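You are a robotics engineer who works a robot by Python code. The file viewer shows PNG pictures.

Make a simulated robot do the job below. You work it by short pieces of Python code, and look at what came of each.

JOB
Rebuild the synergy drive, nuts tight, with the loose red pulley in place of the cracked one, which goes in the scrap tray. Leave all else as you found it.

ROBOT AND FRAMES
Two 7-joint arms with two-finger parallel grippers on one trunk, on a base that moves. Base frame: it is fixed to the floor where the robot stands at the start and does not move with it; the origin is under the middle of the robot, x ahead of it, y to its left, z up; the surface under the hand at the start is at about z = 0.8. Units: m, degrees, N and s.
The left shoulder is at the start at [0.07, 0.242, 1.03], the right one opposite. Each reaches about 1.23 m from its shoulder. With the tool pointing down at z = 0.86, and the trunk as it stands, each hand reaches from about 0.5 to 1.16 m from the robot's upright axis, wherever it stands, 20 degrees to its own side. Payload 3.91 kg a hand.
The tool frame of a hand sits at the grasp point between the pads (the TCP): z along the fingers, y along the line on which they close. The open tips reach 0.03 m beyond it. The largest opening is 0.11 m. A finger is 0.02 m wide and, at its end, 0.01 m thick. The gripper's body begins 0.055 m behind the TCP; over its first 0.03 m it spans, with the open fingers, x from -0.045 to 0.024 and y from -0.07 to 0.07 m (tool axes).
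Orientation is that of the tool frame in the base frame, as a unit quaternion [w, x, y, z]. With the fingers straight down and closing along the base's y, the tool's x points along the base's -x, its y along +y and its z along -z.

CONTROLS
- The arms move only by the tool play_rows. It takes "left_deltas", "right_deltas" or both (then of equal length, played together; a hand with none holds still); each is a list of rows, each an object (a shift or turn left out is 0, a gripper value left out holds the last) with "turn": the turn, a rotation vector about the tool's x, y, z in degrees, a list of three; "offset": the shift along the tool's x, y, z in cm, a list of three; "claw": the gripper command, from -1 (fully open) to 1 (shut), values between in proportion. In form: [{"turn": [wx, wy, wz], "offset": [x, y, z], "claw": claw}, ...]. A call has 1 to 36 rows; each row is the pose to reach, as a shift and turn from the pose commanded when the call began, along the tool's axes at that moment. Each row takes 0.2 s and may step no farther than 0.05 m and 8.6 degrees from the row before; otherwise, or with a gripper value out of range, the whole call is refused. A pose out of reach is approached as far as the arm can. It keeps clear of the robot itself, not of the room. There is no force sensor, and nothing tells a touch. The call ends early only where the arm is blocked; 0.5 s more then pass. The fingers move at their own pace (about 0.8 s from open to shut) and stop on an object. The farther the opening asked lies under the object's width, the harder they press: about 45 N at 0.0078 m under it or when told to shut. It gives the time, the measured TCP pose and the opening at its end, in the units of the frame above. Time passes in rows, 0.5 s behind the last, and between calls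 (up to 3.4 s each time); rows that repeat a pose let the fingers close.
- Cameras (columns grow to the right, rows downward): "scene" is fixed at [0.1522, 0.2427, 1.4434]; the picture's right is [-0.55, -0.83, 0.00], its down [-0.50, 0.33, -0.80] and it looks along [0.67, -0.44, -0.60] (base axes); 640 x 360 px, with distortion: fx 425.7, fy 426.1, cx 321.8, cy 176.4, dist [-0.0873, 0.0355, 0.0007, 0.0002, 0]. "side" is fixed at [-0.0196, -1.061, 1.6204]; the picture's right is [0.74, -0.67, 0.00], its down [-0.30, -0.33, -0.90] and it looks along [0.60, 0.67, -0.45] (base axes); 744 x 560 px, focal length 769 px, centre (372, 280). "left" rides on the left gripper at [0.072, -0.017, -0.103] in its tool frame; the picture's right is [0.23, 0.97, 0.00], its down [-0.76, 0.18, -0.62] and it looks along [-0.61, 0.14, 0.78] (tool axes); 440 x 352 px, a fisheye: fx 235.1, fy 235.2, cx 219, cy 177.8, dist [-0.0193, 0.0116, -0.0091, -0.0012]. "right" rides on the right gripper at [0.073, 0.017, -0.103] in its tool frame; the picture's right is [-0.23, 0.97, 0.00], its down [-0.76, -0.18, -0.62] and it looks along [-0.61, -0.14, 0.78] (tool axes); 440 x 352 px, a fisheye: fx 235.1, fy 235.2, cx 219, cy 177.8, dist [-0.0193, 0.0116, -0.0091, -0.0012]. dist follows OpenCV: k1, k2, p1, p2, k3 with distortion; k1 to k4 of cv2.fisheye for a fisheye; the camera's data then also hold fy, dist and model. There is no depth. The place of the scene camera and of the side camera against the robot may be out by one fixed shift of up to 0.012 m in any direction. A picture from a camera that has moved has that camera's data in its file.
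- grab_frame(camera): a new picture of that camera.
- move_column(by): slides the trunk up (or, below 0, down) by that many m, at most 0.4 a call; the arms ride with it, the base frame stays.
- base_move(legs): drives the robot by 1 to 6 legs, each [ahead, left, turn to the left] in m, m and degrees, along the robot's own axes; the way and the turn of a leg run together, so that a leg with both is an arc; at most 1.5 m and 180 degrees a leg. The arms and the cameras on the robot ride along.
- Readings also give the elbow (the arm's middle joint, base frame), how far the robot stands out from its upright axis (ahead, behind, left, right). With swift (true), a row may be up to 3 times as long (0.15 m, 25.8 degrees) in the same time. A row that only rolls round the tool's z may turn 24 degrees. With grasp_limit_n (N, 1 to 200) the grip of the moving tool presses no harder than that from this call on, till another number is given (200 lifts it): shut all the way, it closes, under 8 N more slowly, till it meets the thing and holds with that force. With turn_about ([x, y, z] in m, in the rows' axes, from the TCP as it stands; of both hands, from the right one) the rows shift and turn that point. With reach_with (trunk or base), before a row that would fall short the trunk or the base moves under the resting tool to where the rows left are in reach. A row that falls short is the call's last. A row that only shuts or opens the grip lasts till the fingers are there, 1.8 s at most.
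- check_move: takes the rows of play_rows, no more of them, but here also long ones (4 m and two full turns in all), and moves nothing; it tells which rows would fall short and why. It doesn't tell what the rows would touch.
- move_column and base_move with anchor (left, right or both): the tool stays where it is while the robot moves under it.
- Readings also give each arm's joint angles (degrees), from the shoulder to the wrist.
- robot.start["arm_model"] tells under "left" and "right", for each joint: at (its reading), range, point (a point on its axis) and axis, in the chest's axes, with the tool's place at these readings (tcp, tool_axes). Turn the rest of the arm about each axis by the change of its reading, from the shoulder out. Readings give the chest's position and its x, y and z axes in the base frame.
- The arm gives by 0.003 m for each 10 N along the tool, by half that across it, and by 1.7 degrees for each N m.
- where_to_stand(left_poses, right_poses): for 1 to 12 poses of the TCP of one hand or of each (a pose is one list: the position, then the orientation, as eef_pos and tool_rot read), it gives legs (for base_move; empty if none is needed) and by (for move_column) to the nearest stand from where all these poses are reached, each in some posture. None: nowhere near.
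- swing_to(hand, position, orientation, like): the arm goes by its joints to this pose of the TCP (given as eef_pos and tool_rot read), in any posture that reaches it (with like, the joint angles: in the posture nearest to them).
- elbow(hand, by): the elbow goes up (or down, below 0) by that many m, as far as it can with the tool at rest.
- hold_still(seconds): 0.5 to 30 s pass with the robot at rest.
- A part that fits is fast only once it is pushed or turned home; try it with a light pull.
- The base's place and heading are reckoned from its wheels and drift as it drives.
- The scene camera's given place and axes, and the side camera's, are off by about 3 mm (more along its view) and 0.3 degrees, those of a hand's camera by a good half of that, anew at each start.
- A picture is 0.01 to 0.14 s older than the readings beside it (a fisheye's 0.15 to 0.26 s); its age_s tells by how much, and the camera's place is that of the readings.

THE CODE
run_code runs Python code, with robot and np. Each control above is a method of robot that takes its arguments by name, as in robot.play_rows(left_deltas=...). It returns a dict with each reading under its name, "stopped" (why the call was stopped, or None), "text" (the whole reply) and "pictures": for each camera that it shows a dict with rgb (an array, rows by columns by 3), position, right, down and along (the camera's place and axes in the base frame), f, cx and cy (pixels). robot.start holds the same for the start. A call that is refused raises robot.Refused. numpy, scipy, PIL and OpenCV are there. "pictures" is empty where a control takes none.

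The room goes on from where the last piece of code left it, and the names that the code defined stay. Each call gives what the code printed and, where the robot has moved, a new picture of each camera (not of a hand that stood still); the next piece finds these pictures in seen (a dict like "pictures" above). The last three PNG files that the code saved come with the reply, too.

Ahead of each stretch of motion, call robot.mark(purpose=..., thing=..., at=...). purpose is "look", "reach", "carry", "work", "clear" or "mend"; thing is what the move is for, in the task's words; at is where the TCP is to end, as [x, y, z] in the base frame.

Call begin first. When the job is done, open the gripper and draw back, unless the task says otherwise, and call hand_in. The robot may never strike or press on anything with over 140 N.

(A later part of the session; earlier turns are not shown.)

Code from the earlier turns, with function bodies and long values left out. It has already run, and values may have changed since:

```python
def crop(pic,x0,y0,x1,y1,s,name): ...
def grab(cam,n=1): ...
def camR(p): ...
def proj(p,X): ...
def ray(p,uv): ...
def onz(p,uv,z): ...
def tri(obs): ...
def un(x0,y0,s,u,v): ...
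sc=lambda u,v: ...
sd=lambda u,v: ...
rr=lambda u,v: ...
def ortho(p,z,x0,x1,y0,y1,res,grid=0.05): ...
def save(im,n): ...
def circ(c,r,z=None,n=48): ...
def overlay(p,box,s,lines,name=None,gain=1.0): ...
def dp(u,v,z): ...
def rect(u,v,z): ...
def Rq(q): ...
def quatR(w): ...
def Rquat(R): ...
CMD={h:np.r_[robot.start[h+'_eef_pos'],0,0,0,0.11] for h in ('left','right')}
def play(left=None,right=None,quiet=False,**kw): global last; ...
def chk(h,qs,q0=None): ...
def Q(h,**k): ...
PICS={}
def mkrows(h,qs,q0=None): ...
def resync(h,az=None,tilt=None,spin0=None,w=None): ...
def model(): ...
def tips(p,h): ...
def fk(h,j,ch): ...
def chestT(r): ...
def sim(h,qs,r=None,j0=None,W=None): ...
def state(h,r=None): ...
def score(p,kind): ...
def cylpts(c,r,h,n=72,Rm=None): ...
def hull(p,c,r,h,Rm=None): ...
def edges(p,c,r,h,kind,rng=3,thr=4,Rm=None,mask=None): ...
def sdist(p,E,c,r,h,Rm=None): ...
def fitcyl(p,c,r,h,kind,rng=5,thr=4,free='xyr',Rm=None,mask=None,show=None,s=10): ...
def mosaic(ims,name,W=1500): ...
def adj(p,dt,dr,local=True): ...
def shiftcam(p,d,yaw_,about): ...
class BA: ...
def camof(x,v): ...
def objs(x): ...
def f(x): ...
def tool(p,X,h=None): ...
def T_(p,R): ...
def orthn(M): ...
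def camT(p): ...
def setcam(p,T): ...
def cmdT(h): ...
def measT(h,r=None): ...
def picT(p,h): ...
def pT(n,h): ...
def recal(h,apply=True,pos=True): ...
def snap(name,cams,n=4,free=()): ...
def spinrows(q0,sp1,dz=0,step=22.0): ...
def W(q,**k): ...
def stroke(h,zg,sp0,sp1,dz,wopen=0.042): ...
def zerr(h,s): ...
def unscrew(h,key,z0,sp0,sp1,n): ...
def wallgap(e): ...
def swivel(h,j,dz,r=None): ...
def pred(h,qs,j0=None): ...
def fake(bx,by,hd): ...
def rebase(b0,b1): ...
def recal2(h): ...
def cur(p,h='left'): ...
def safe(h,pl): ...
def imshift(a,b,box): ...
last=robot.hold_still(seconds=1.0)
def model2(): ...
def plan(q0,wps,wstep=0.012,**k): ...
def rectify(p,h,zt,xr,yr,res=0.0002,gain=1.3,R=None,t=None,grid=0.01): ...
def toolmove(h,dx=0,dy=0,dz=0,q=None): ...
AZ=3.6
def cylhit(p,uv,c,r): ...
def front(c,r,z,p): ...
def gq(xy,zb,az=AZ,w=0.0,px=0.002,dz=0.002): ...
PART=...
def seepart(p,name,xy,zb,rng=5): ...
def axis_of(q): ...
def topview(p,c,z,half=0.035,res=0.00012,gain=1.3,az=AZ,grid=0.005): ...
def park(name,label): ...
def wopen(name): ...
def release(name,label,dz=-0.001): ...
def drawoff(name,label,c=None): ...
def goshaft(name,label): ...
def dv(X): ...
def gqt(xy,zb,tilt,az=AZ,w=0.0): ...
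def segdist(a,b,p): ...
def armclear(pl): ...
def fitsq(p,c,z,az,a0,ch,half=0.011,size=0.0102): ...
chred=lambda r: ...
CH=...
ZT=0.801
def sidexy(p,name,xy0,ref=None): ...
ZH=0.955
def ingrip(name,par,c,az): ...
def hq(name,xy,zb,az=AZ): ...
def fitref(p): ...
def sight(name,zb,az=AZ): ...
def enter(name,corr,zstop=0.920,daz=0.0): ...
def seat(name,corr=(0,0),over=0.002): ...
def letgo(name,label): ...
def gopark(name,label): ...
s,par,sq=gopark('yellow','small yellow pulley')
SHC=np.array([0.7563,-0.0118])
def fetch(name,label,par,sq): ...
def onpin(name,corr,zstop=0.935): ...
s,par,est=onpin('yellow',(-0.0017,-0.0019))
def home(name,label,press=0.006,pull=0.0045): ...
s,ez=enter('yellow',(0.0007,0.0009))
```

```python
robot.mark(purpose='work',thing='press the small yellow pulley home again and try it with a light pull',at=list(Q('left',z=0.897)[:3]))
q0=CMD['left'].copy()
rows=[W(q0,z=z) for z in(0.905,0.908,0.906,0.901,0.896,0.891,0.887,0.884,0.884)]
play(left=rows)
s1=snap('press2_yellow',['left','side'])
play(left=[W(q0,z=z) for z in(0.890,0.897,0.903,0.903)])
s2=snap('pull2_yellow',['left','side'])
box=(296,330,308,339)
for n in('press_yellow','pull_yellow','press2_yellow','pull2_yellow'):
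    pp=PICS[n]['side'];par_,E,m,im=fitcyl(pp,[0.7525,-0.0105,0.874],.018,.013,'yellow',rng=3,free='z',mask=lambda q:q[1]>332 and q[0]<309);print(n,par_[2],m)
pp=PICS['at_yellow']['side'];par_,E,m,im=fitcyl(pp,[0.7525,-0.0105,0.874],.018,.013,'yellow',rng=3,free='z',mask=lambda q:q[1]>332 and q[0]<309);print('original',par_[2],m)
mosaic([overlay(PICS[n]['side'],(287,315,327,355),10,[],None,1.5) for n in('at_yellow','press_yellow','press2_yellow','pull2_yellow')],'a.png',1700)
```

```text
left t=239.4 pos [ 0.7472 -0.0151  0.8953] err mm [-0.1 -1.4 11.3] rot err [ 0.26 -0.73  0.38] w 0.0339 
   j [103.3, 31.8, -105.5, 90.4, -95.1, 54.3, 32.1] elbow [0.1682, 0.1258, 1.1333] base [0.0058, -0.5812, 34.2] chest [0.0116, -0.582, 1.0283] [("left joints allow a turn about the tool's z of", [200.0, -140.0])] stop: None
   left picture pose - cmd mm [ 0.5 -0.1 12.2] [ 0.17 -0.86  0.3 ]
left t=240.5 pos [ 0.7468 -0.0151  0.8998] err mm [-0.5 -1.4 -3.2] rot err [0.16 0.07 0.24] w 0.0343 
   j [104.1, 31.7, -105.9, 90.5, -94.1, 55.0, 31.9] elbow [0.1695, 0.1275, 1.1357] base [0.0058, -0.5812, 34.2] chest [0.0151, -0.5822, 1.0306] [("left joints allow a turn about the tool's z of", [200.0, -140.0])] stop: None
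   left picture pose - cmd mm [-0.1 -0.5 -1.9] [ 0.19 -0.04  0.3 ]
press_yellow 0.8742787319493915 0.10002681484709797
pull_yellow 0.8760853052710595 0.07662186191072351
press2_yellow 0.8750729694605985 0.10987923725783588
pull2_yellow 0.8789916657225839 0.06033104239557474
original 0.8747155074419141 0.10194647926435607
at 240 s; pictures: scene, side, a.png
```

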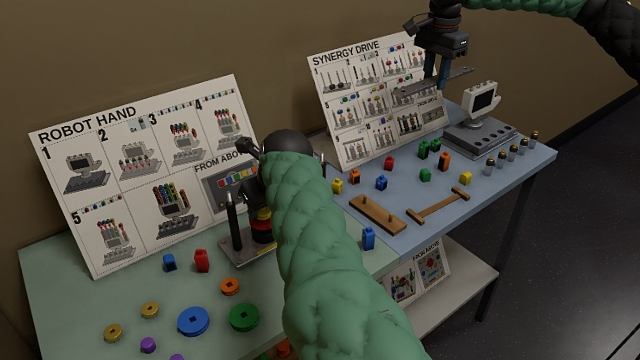

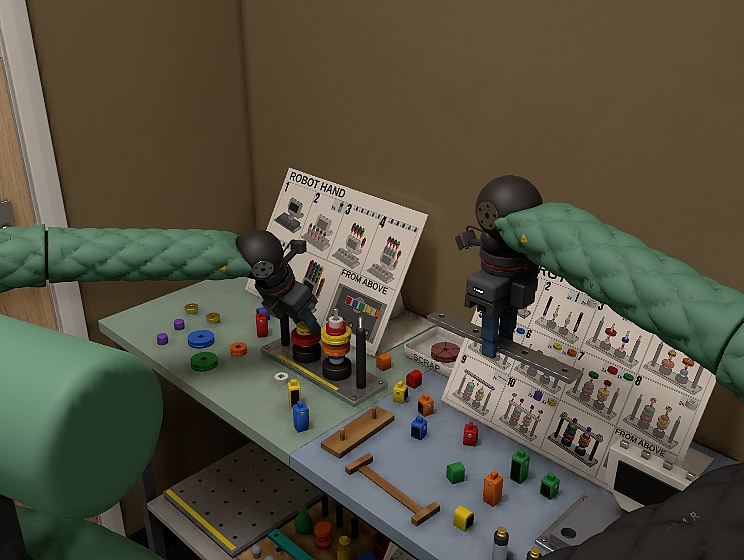

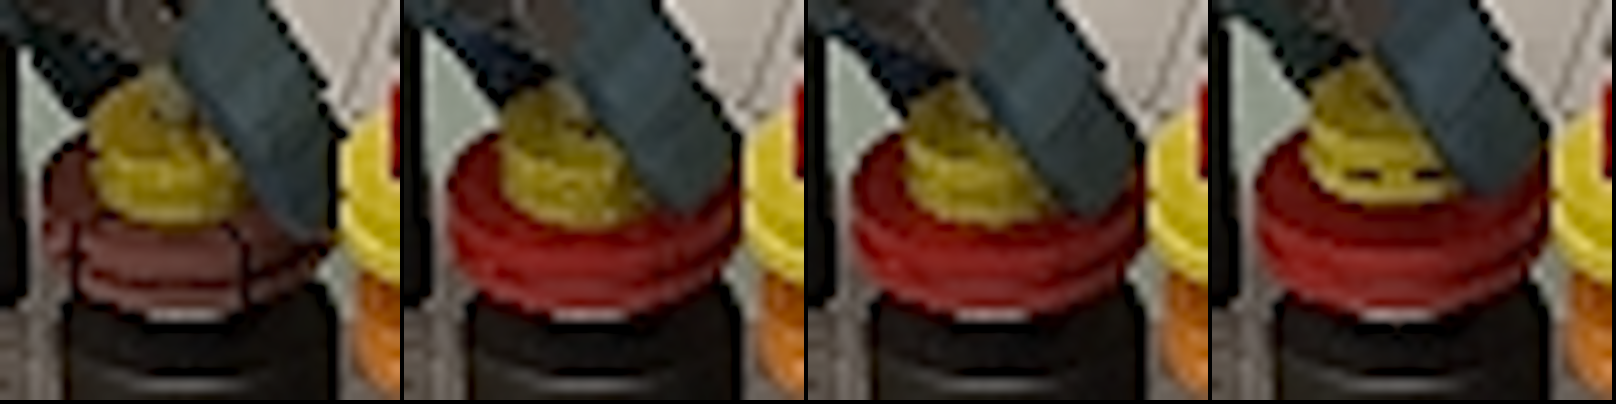

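```python
robot.mark(purpose='work',thing='lift the small yellow pulley clear and press it home again',at=list(Q('left',z=0.896)[:3]))
q0=CMD['left'].copy()
up=plan(q0,[W(q0,z=0.9855)],v=0.018,acc=0.4)
dn=plan(up[-1],[W(q0,z=0.953)],v=0.007,acc=0.5)
play(left=up+dn+[dn[-1]])
s=snap('enter2_yellow',['left','side']);ez=zerr('left',s);print('zerr',ez);seepart(s['left'],'yellow',axis_of(CMD['left']),0.920)
assert ez<2
def home(name,label,press=0.005):
    q0=CMD['left'];zs=PART[name]['zb']+0.033
    wps=[W(q0,z=zs+0.006),W(q0,z=zs-press)] if q0[2]-zs>0.012 else [W(q0,z=zs-press)]
    rows=plan(q0,wps,v=[0.012,0.004][-len(wps):],blend=0,acc=0.35)
    play(left=rows+[rows[-1]],quiet=True)
    s1=snap('home_'+name,['left','side']);e1=zerr('left',s1);z1=zs-press+e1/1000
    print('   pressed: z %.4f err %.1f (nominal %.4f)'%(z1,e1,zs),'w',last['left_gripper_width'])
    d=PART[name];ref=PICS['at_'+name if name!='white' else 'W0']['side'];uv=proj(ref,[0.7525,-0.0105,d['zb']])[0]
    if name!='white':
        for tag,pp in(('now',s1['side']),('original',ref)):
            par_,E,m,im=fitcyl(pp,[0.7525,-0.0105,d['zb']+0.011],d['r'],.013,d['kind'],rng=3,free='z',mask=lambda q:q[1]>uv[1]+1 and q[0]<uv[0]+3);print('   top by side camera,',tag,'%.4f'%par_[2])
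    mosaic([overlay(p_,(283,285,333,365),8,[],None,1.5) for p_ in(s1['side'],ref)],'b.png',1700)
    return e1
e=home('yellow','small yellow pulley')
```

```text
left t=243.7 pos [ 0.7467 -0.0153  0.9513] err mm [-0.6 -1.6 -1.7] rot err [0.29 0.21 0.16] w 0.0343 
   j [106.4, 31.7, -103.9, 89.8, -91.2, 58.1, 30.2] elbow [0.1666, 0.1219, 1.1564] base [0.0058, -0.5812, 34.2] chest [0.0141, -0.5825, 1.0301] [("left joints allow a turn about the tool's z of", [200.0, -140.0])] stop: None
   left picture pose - cmd mm [-0.6  0.2 -2.2] [0.2  0.07 0.22]
zerr -1.9287042792931475
   yellow [ 0.7558 -0.0128  0.933   0.0179  0.013 ] res 0.31 off mm [0.17 0.36]
   left picture pose - cmd mm [-0.9 -0.9  5.8] [ 0.2  -0.55  0.18]
   pressed: z 0.8958 err 4.8 (nominal 0.8960) w 0.0343
   top by side camera, now 0.8747
   top by side camera, original 0.8747
at 246 s; pictures: scene, left, side, b.png
```

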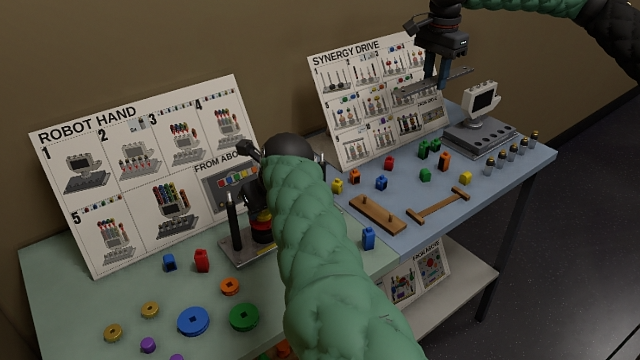

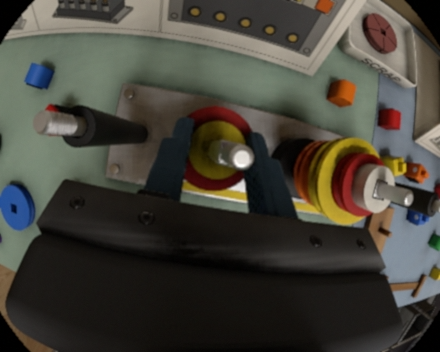

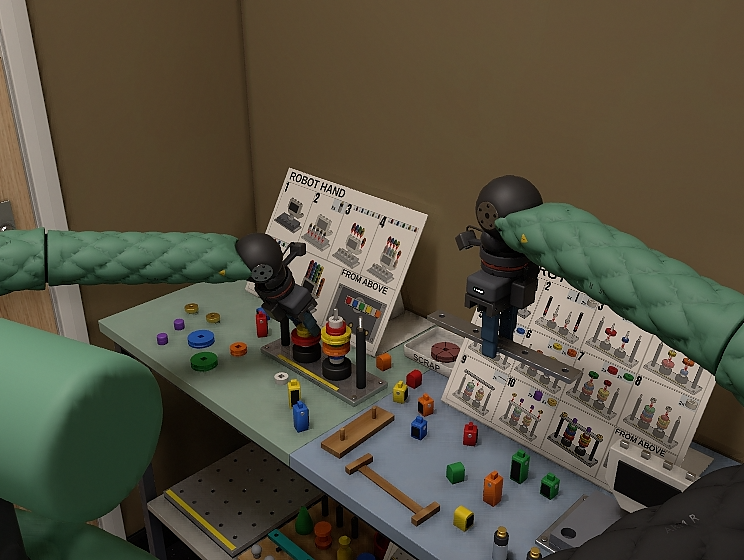

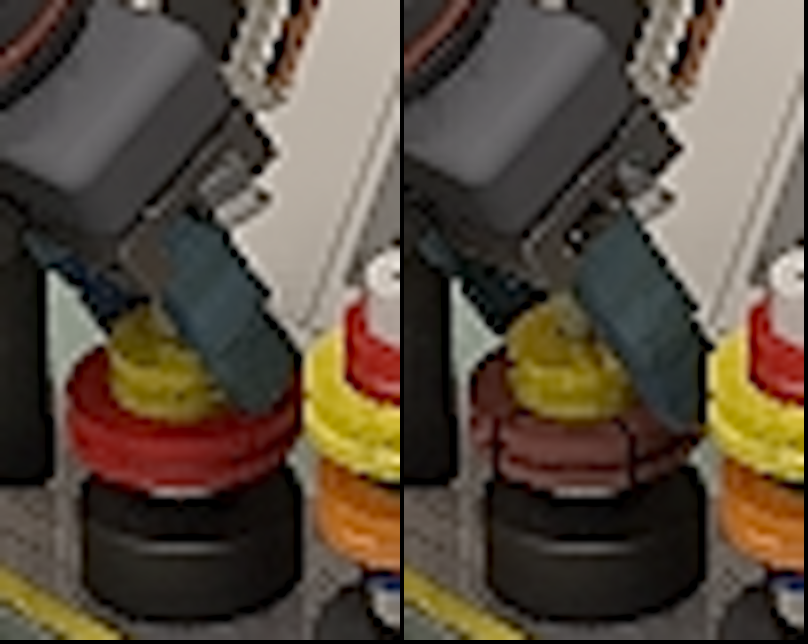

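```python
SHC=np.array([0.7557,-0.0123])
letgo('yellow','small yellow pulley')
s,par,sq=gopark('blue','blue pulley')
rr_=snap('bridgechk',['right'],n=2)['right'];print('bridge in hand, px',imshift(PICS['hovW']['right'],rr_,(180,72,212,102)))
```

```text
rows 18 wall gap 0.154 j7 [ 9. 31.] end j [ 100.   48. -105.   88.  -87.   53.   10.]
left t=250.5 pos [0.6298 0.1892 0.8571] err mm [-1.1 -2.4 -0.9] rot err [ 0.09 -0.27  0.1 ] w 0.067 
   j [100.9, 48.0, -106.1, 88.5, -88.3, 52.0, 10.8] elbow [0.0288, 0.1828, 1.0872] base [0.0058, -0.5812, 34.2] chest [0.0125, -0.5807, 1.0282] [("left joints allow a turn about the tool's z of", [180.0, -160.0])] stop: None
   left picture pose - cmd mm [-1.1 -1.6 -0.6] [ 0.05 -0.21  0.13]
   blue [0.6383 0.1933 0.814  0.0269 0.013 ] res 0.10 off mm [-0.89  1.17]
   hole [-0.0295 -0.036  -0.8044  9.9395  0.9116]
   side moved mm [ 0.3 -0.1]
   right picture pose - cmd mm [-2.3 -1.4  3.8] [ 0.01 -0.08  0.03]
bridge in hand, px (array([-0.16,  0.13]), 0.998)
at 251 s; pictures: scene, left, side, a.png
```

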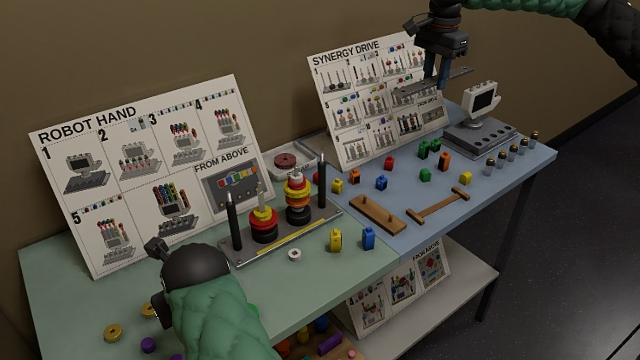

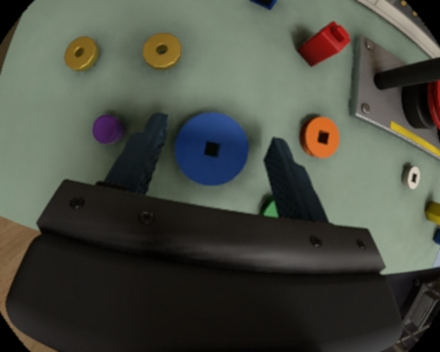

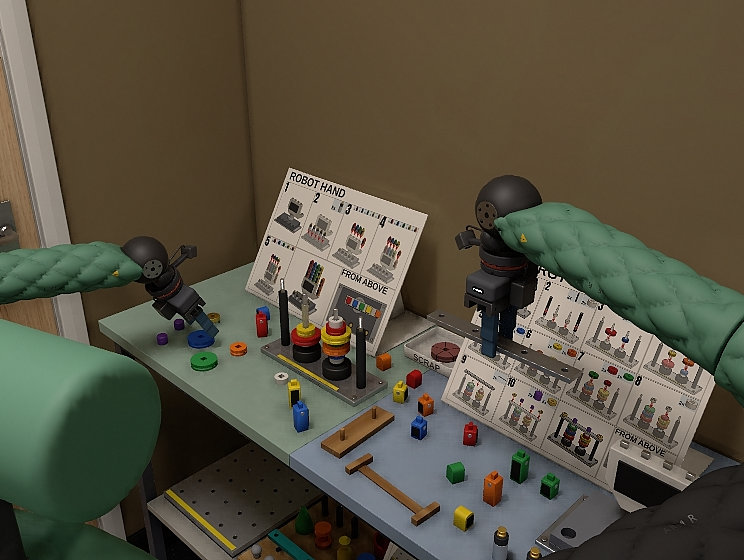

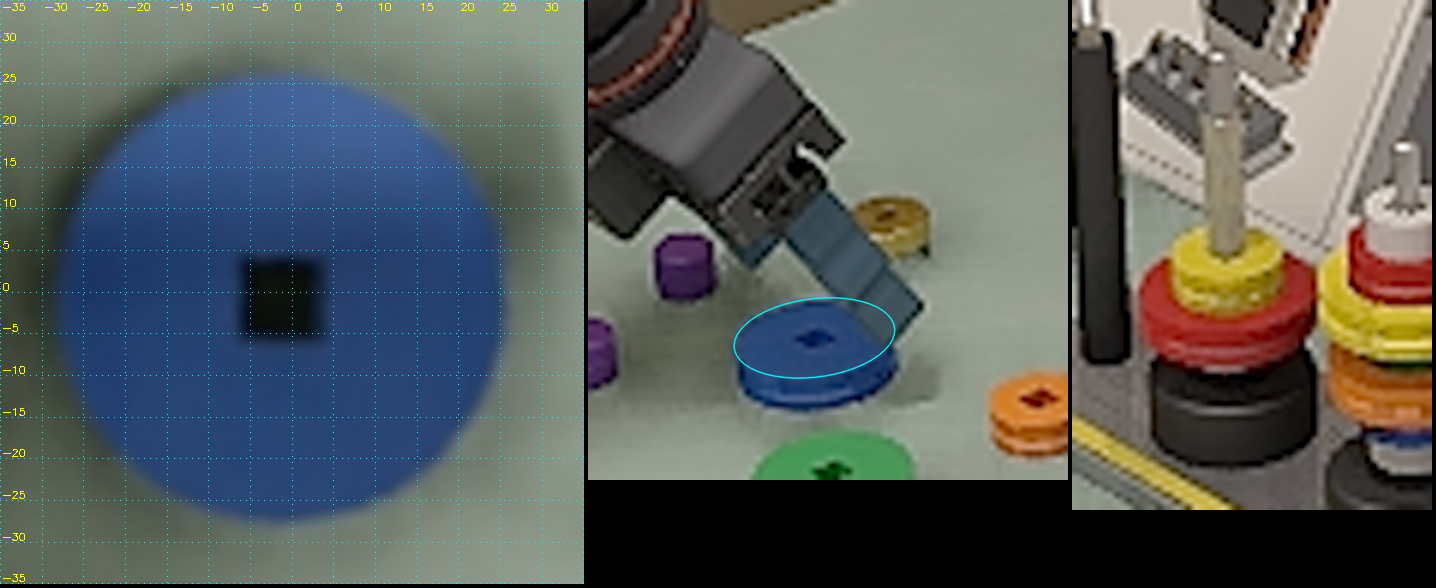

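```python
s,par,est=fetch('blue','blue pulley',par,sq)
```

```text
left t=253.2 pos [0.6297 0.1915 0.8327] err mm [-0.4 -1.2 -1.3] rot err [-0.07  0.06  0.16] w 0.0518 
   j [99.4, 48.0, -106.4, 88.3, -89.4, 50.9, 11.4] elbow [0.0321, 0.1818, 1.0812] base [0.0058, -0.5812, 34.2] chest [0.0126, -0.5806, 1.0281] [("left joints allow a turn about the tool's z of", [180.0, -160.0])] stop: None
   left picture pose - cmd mm [-0.2 -0.9 -1.1] [-0.03 -0.02  0.13]
   blue [0.6386 0.1938 0.814  0.0269 0.013 ] res 0.10 off mm [0.25 0.53]
   hole in grip [-0.2269 -0.0035 -2.4448 10.0273  0.7496]
   rows 17 wall gap 0.153 j7 [10. 28.] end j [ 109.   31. -103.   88.  -88.   61.   28.]
left t=257.4 pos [ 0.7471 -0.0146  0.9866] err mm [-0.1 -1.2 -1.4] rot err [-0.2  -0.16  0.26] w 0.0518 
   j [108.4, 31.7, -102.7, 88.9, -88.7, 60.1, 28.8] elbow [0.1641, 0.1214, 1.1722] base [0.0058, -0.5812, 34.2] chest [0.0148, -0.5818, 1.0275] [("left joints allow a turn about the tool's z of", [200.0, -140.0])] stop: None
   left picture pose - cmd mm [-1.  0. -0.] [-0.14 -0.28  0.24]
   blue [ 0.7559 -0.0125  0.968   0.0267  0.013 ] res 0.21 off mm [0.44 0.36]
   part [ 0.7559 -0.0125] shaft est [ 0.7552 -0.0126] (np.float64(0.49), np.float64(0.45)) shaft - part mm [-0.7  -0.11]
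at 257 s; pictures: scene, left, side, a.png
```

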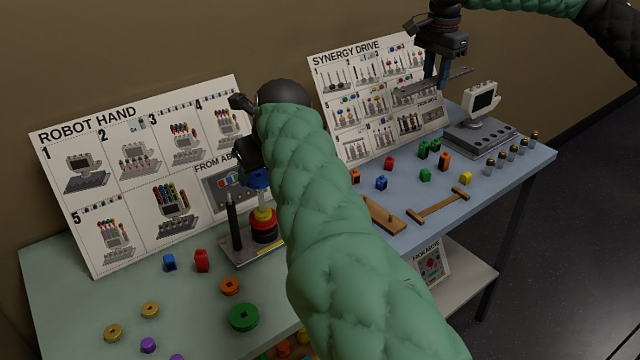

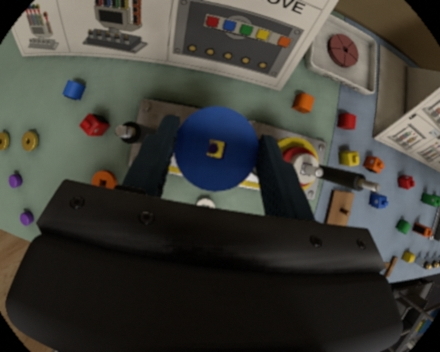

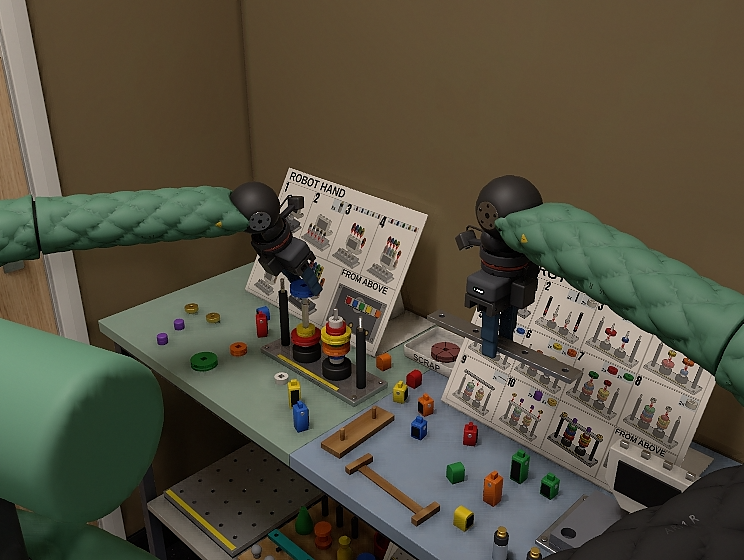

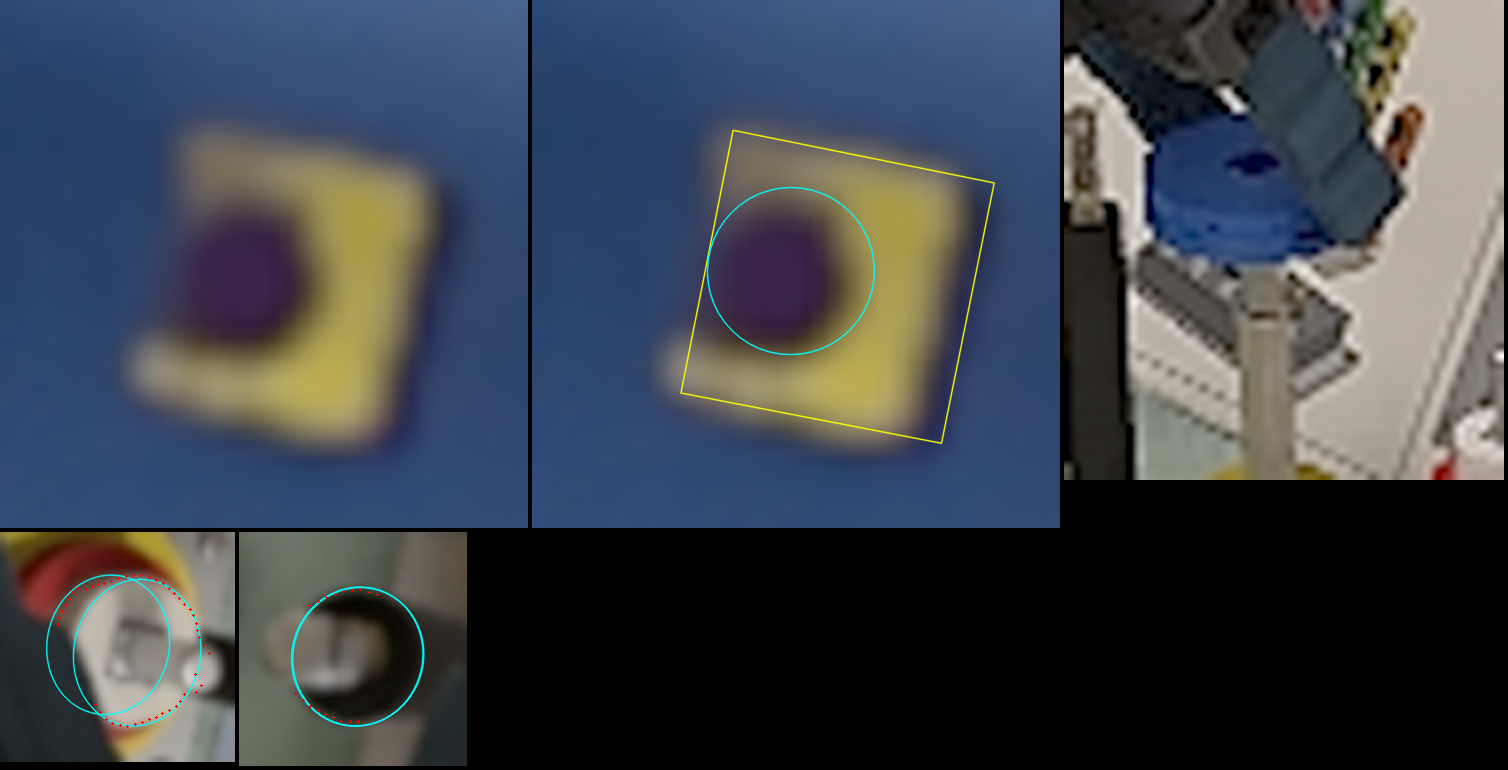

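```python
s,ez=enter('blue',(-0.0003,0.0006),daz=0.8)
assert ez<2
e=home('blue','blue pulley')
assert 2<e<9
letgo('blue','blue pulley')
s,par,sq=gopark('orange','small orange pulley')
```

```text
left t=259.5 pos [ 0.7468 -0.0132  0.9511] err mm [-0.1 -0.3 -1.9] rot err [-0.18 -0.05 -0.18] w 0.0518 
   j [107.0, 31.7, -104.4, 89.7, -90.5, 57.8, 30.5] elbow [0.1664, 0.1246, 1.1634] base [0.0058, -0.5812, 34.2] chest [0.0144, -0.5824, 1.0285] [("left joints allow a turn about the tool's z of", [200.0, -140.0])] stop: None
   left picture pose - cmd mm [0.2 0.6 0.3] [-0.27 -0.06 -0.19]
   blue [ 0.7556 -0.0118  0.933   0.0267  0.013 ] res 0.20 off mm [0.44 0.42]
   zerr -0.8
   left picture pose - cmd mm [-0.3 -0.   5.7] [-0.15 -0.61 -0.18]
   pressed: z 0.9105 err 6.5 (nominal 0.9090) w 0.0518
   top by side camera, now 0.8869
   top by side camera, original 0.8872
   rows 16 wall gap 0.173 j7 [20. 31.] end j [ 101.   43. -106.   92.  -92.   53.   21.]
left t=265.7 pos [0.6623 0.1065 0.8567] err mm [-2.4 -1.  -1.3] rot err [-0.06 -0.27  0.18] w 0.0469 
   j [101.7, 43.8, -106.7, 93.0, -93.1, 52.0, 21.4] elbow [0.0685, 0.1726, 1.1011] base [0.0058, -0.5812, 34.2] chest [0.0135, -0.5813, 1.0274] [("left joints allow a turn about the tool's z of", [190.0, -150.0])] stop: None
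   left picture pose - cmd mm [-3.8 -0.1 -0.2] [ 0.04 -0.22  0.12]
   orange [0.6762 0.1066 0.814  0.0169 0.013 ] res 0.09 off mm [ 3.2  -1.41]
   hole [-0.0964  0.0975 -0.3842  9.7784  0.868 ]
   side moved mm [0.2 0.2]
at 266 s; pictures: scene, left, side, b.png, a.png
```

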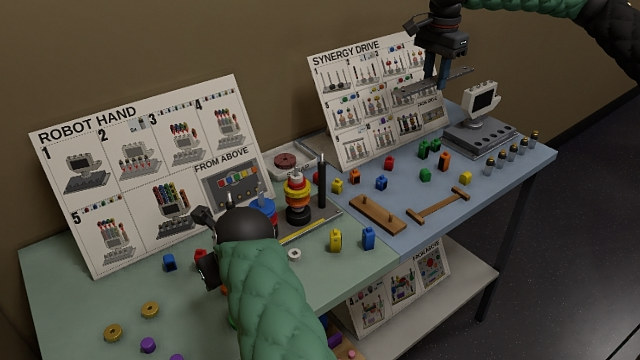

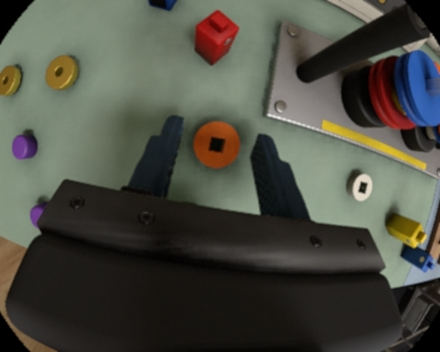

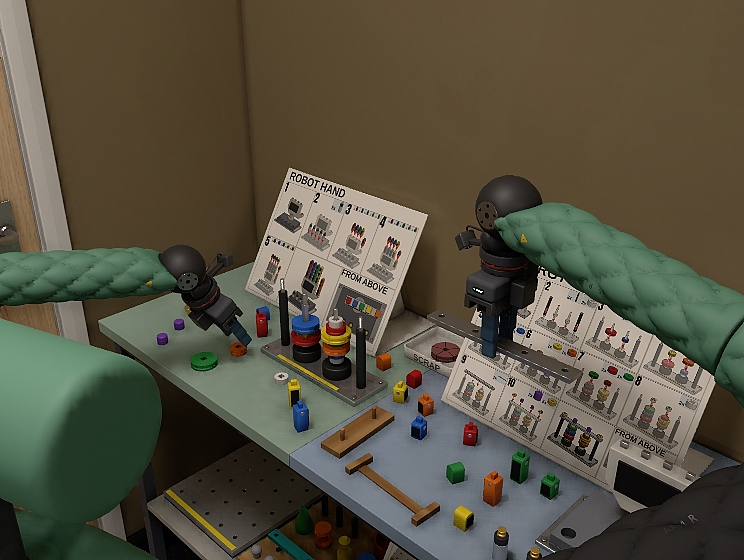

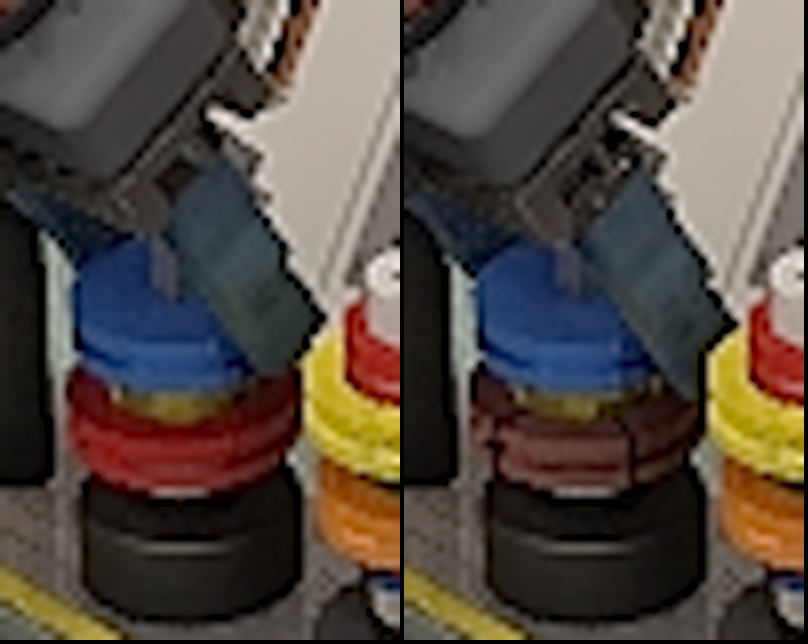

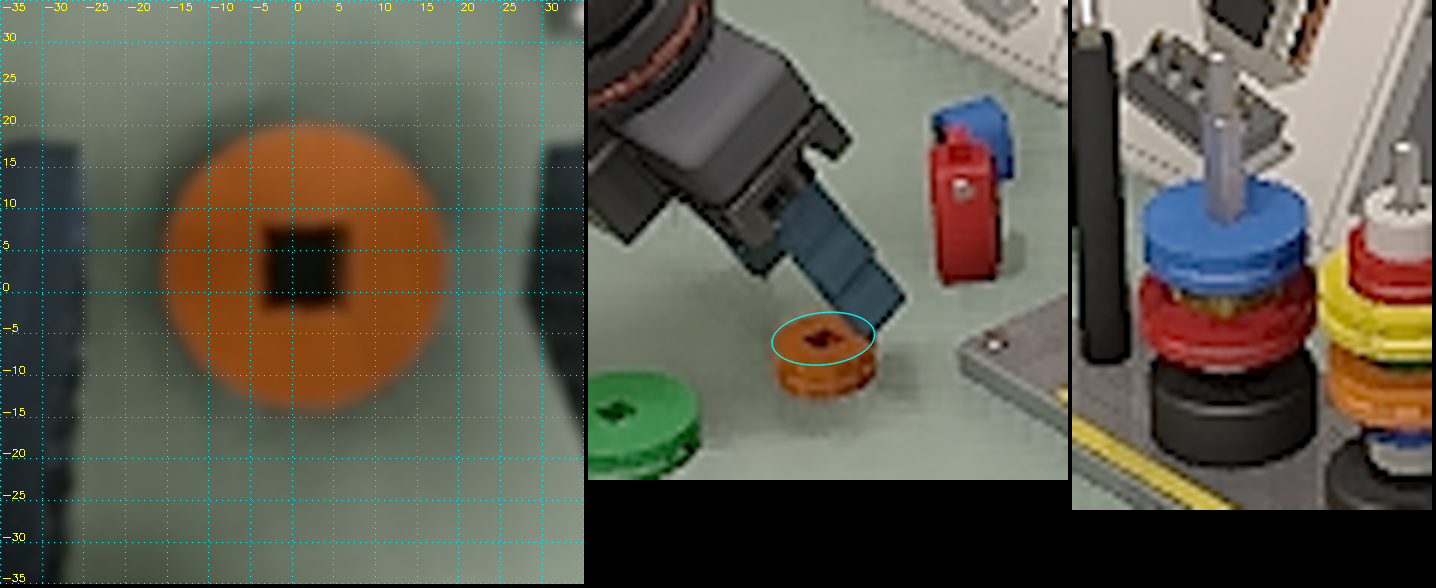

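```python
par[:2]=0.5*(par[:2]+PART['orange']['parkfit'][:2])-[0.0004,0]
s,par,est=fetch('orange','small orange pulley',par,sq)
```

```text
left t=267.7 pos [0.6635 0.1056 0.8334] err mm [-2.4 -1.1 -0.6] rot err [-0.05  0.06  0.1 ] w 0.0318 
   j [100.2, 43.1, -107.2, 92.5, -94.8, 51.1, 23.2] elbow [0.075, 0.1699, 1.0906] base [0.0058, -0.5812, 34.2] chest [0.0135, -0.5814, 1.0274] [("left joints allow a turn about the tool's z of", [190.0, -150.0])] stop: None
   left picture pose - cmd mm [ 0.2  1.1 -0.9] [0.01 0.07 0.26]
   orange [0.6746 0.1077 0.814  0.0169 0.013 ] res 0.12 off mm [0.43 0.35]
   hole in grip [-0.0272  0.2508 -3.0427  9.5919  0.7358]
   rows 15 wall gap 0.174 j7 [21. 28.] end j [ 108.   31. -103.   88.  -88.   61.   28.]
left t=270.8 pos [ 0.7481 -0.0148  0.9886] err mm [ 1.1 -1.6  0.6] rot err [0.18 0.21 0.13] w 0.0319 
   j [108.5, 31.4, -103.0, 88.7, -88.6, 60.1, 28.8] elbow [0.1639, 0.1188, 1.1757] base [0.0058, -0.5812, 34.2] chest [0.0143, -0.5822, 1.0287] [("left joints allow a turn about the tool's z of", [200.0, -140.0])] stop: None
   left picture pose - cmd mm [ 2.7 -0.5  0.6] [0.11 0.05 0.34]
   orange [ 0.7559 -0.0122  0.968   0.0164  0.013 ] res 0.20 off mm [0.65 0.45]
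   part [ 0.7559 -0.0122] shaft est [ 0.7539 -0.0154] (np.float64(0.68), np.float64(0.54)) shaft - part mm [-2.02 -3.24]
at 271 s; pictures: scene, left, side, a.png
```

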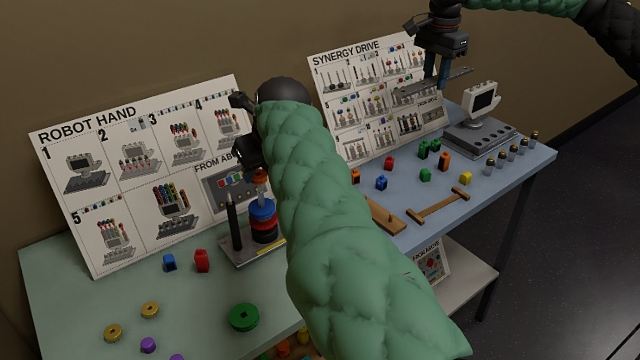

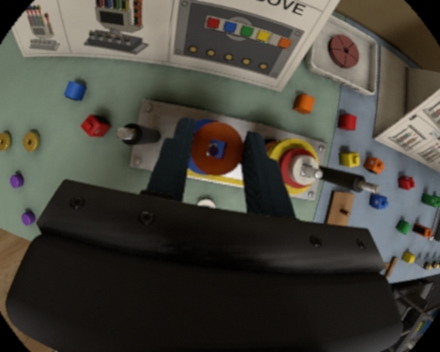

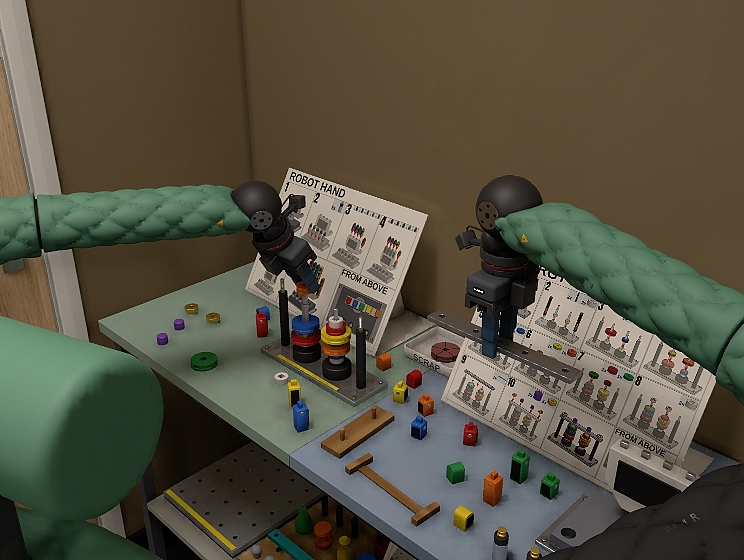

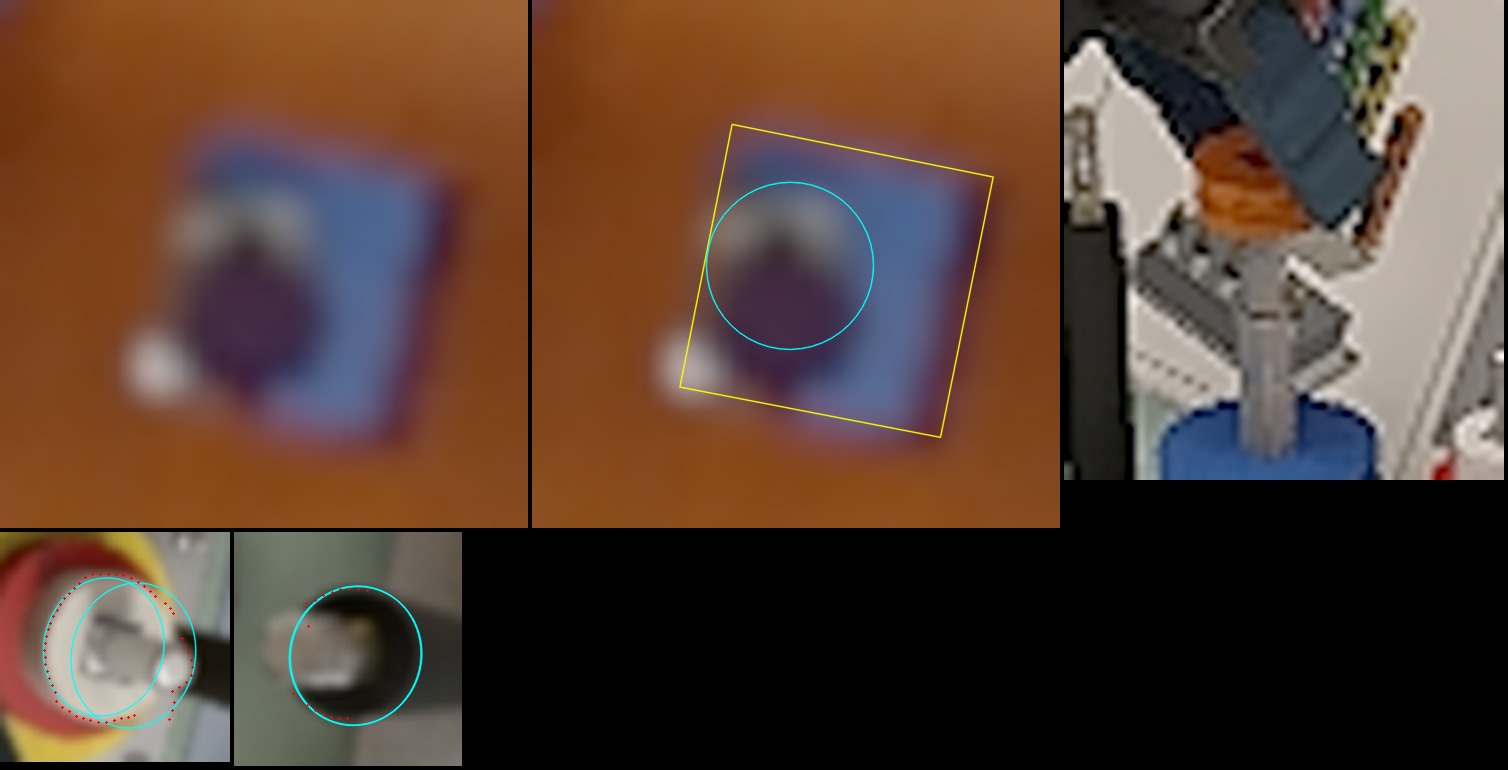

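```python
def onpin(name,corr,zstop=0.935,daz=0.0):
    q0=CMD['left'];q1=W(q0,dx=corr[0],dy=corr[1])
    if daz: q1=gq(axis_of(q1),q1[2]-0.033,az=q1[3]+daz)
    rows=[q1]+plan(q1,[W(q1,z=zstop+0.033)],v=0.006,acc=0.5)
    play(left=rows+[rows[-1]])
    return sight(name,zstop)
s,par,est=onpin('orange',(-0.0011,-0.0001),daz=1.2)
```

```text
left t=272.5 pos [ 0.745  -0.0144  0.9665] err mm [-0.9 -1.  -1.5] rot err [-0.21 -0.17  0.01] w 0.0319 
   j [107.4, 31.8, -103.7, 89.7, -90.5, 58.7, 31.0] elbow [0.1609, 0.1204, 1.164] base [0.0058, -0.5812, 34.2] chest [0.0143, -0.5821, 1.0287] [("left joints allow a turn about the tool's z of", [200.0, -140.0])] stop: None
   left picture pose - cmd mm [-0.5  1.9 -0.5] [-0.14 -0.28  0.04]
   orange [ 0.7549 -0.0123  0.948   0.0165  0.013 ] res 0.32 off mm [0.71 0.48]
   part [ 0.7549 -0.0123] shaft est [ 0.7554 -0.0135] (np.float64(0.28), np.float64(0.42)) shaft - part mm [ 0.55 -1.27]
at 273 s; pictures: scene, left, side, a.png
```

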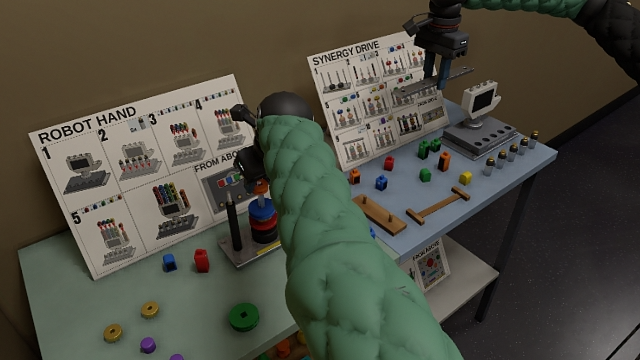

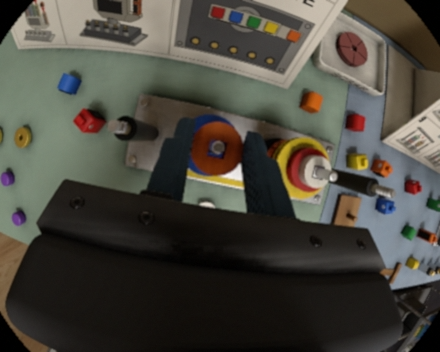

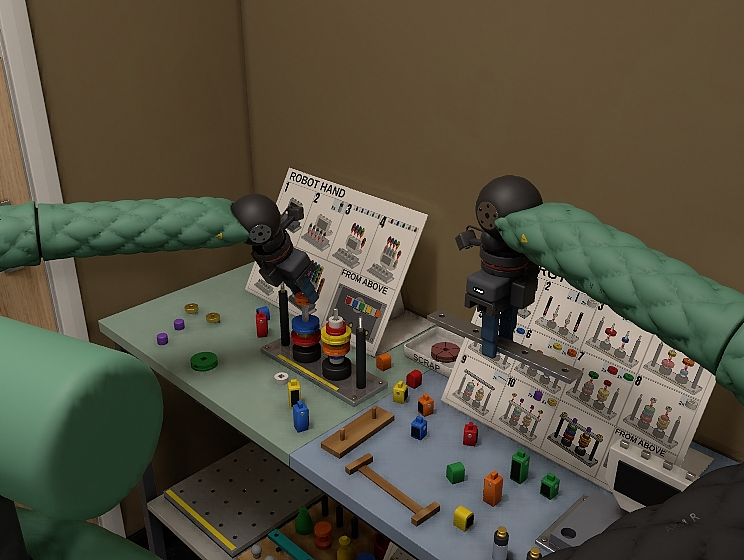

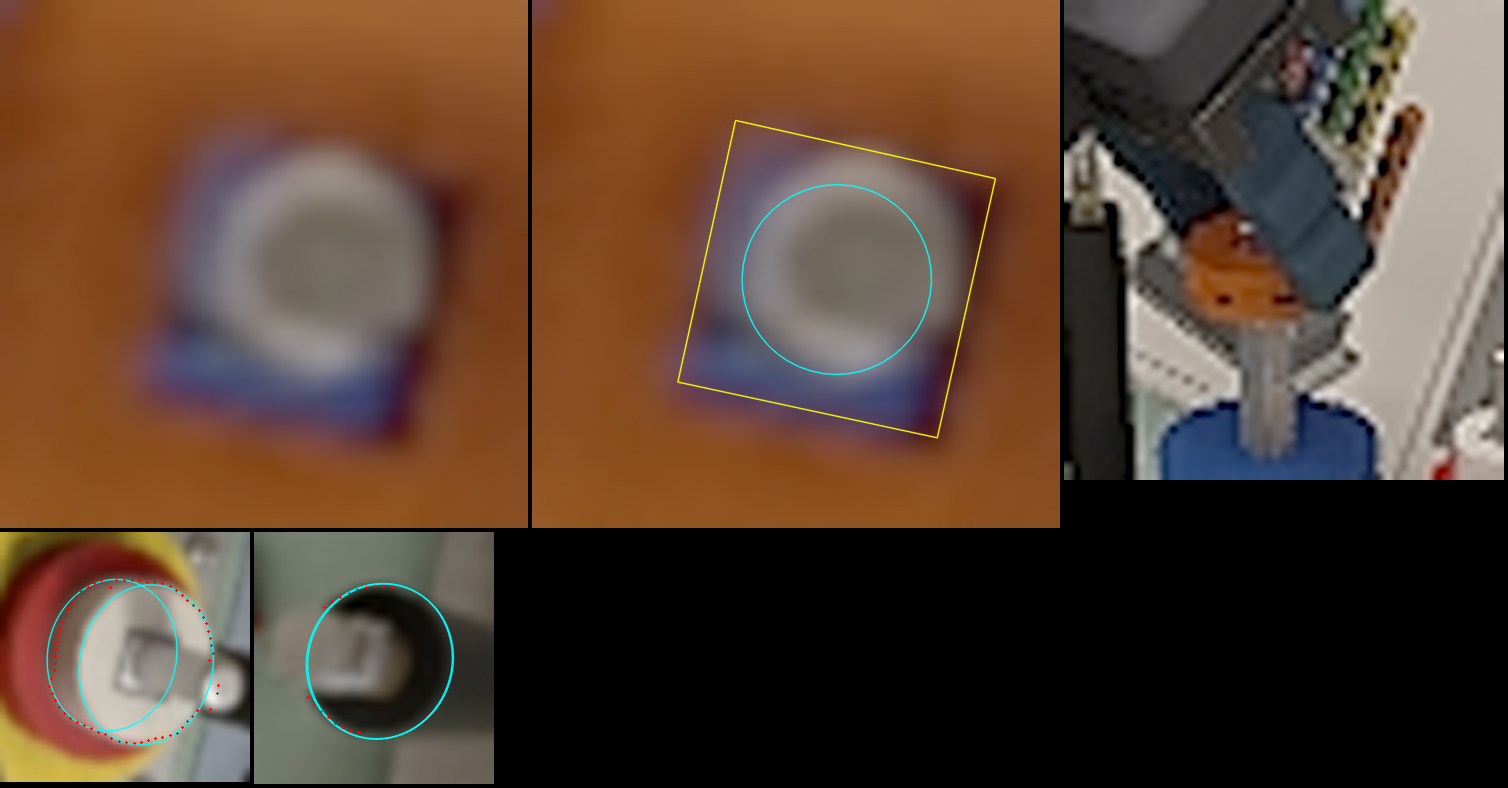

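```python
robot.mark(purpose='carry',thing='small orange pulley, onto the left shaft',at=list(hq('orange',SHC,PART['orange']['zb'])[:3]))
s,ez=enter('orange',(0.0008,-0.0005))
```

```text
left t=274.0 pos [ 0.7456 -0.0145  0.9525] err mm [-1.1 -0.6 -0.5] rot err [-0.01 -0.41  0.18] w 0.0319 
   j [106.7, 31.9, -104.0, 90.2, -91.8, 57.9, 31.8] elbow [0.163, 0.1245, 1.1589] base [0.0058, -0.5812, 34.2] chest [0.0143, -0.5819, 1.0287] [("left joints allow a turn about the tool's z of", [200.0, -140.0])] stop: None
   left picture pose - cmd mm [ 0.4 -0.6 -0. ] [-0.07 -0.37  0.  ]
   orange [ 0.7555 -0.0127  0.933   0.0167  0.013 ] res 0.33 off mm [0.58 0.54]
   zerr -0.3
at 274 s; pictures: scene, left, side, a.png
```

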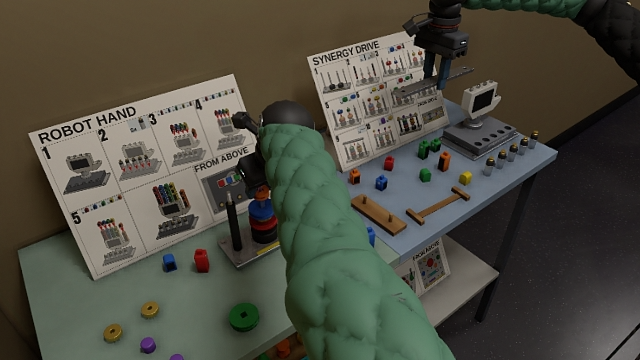

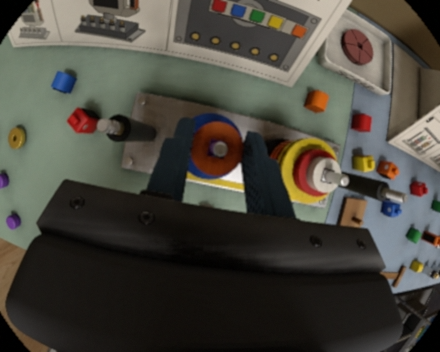

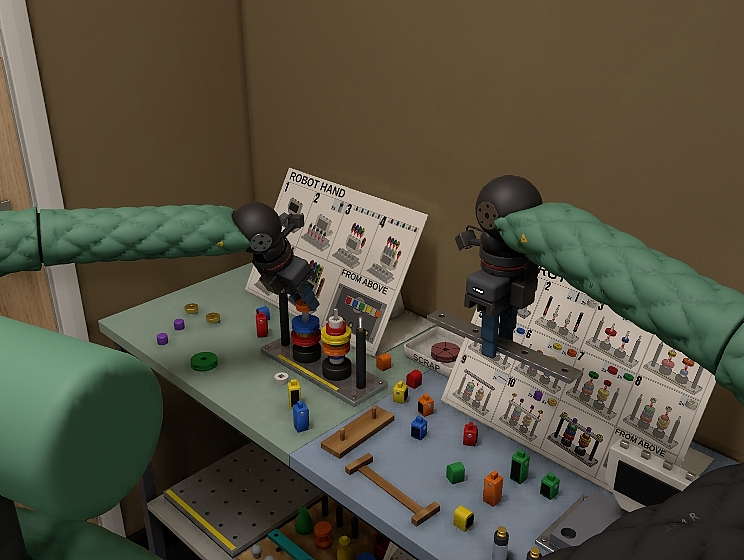

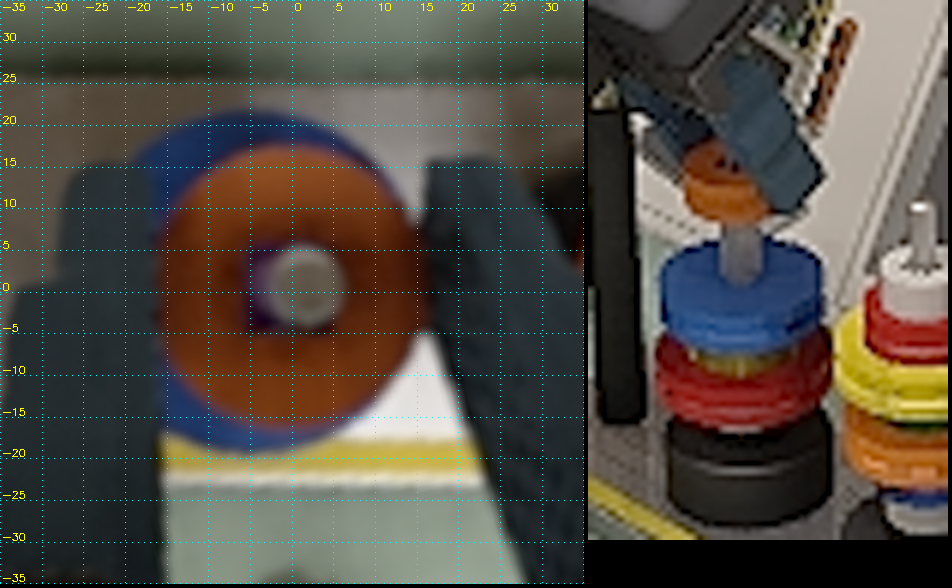

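```python
e=home('orange','small orange pulley')
```

```text
left picture pose - cmd mm [1.  0.8 7.1] [ 0.16 -0.73  0.01]
   pressed: z 0.9236 err 6.6 (nominal 0.9220) w 0.0319
   top by side camera, now 0.8995
   top by side camera, original 0.9003
at 276 s; pictures: scene, left, side, b.png
```

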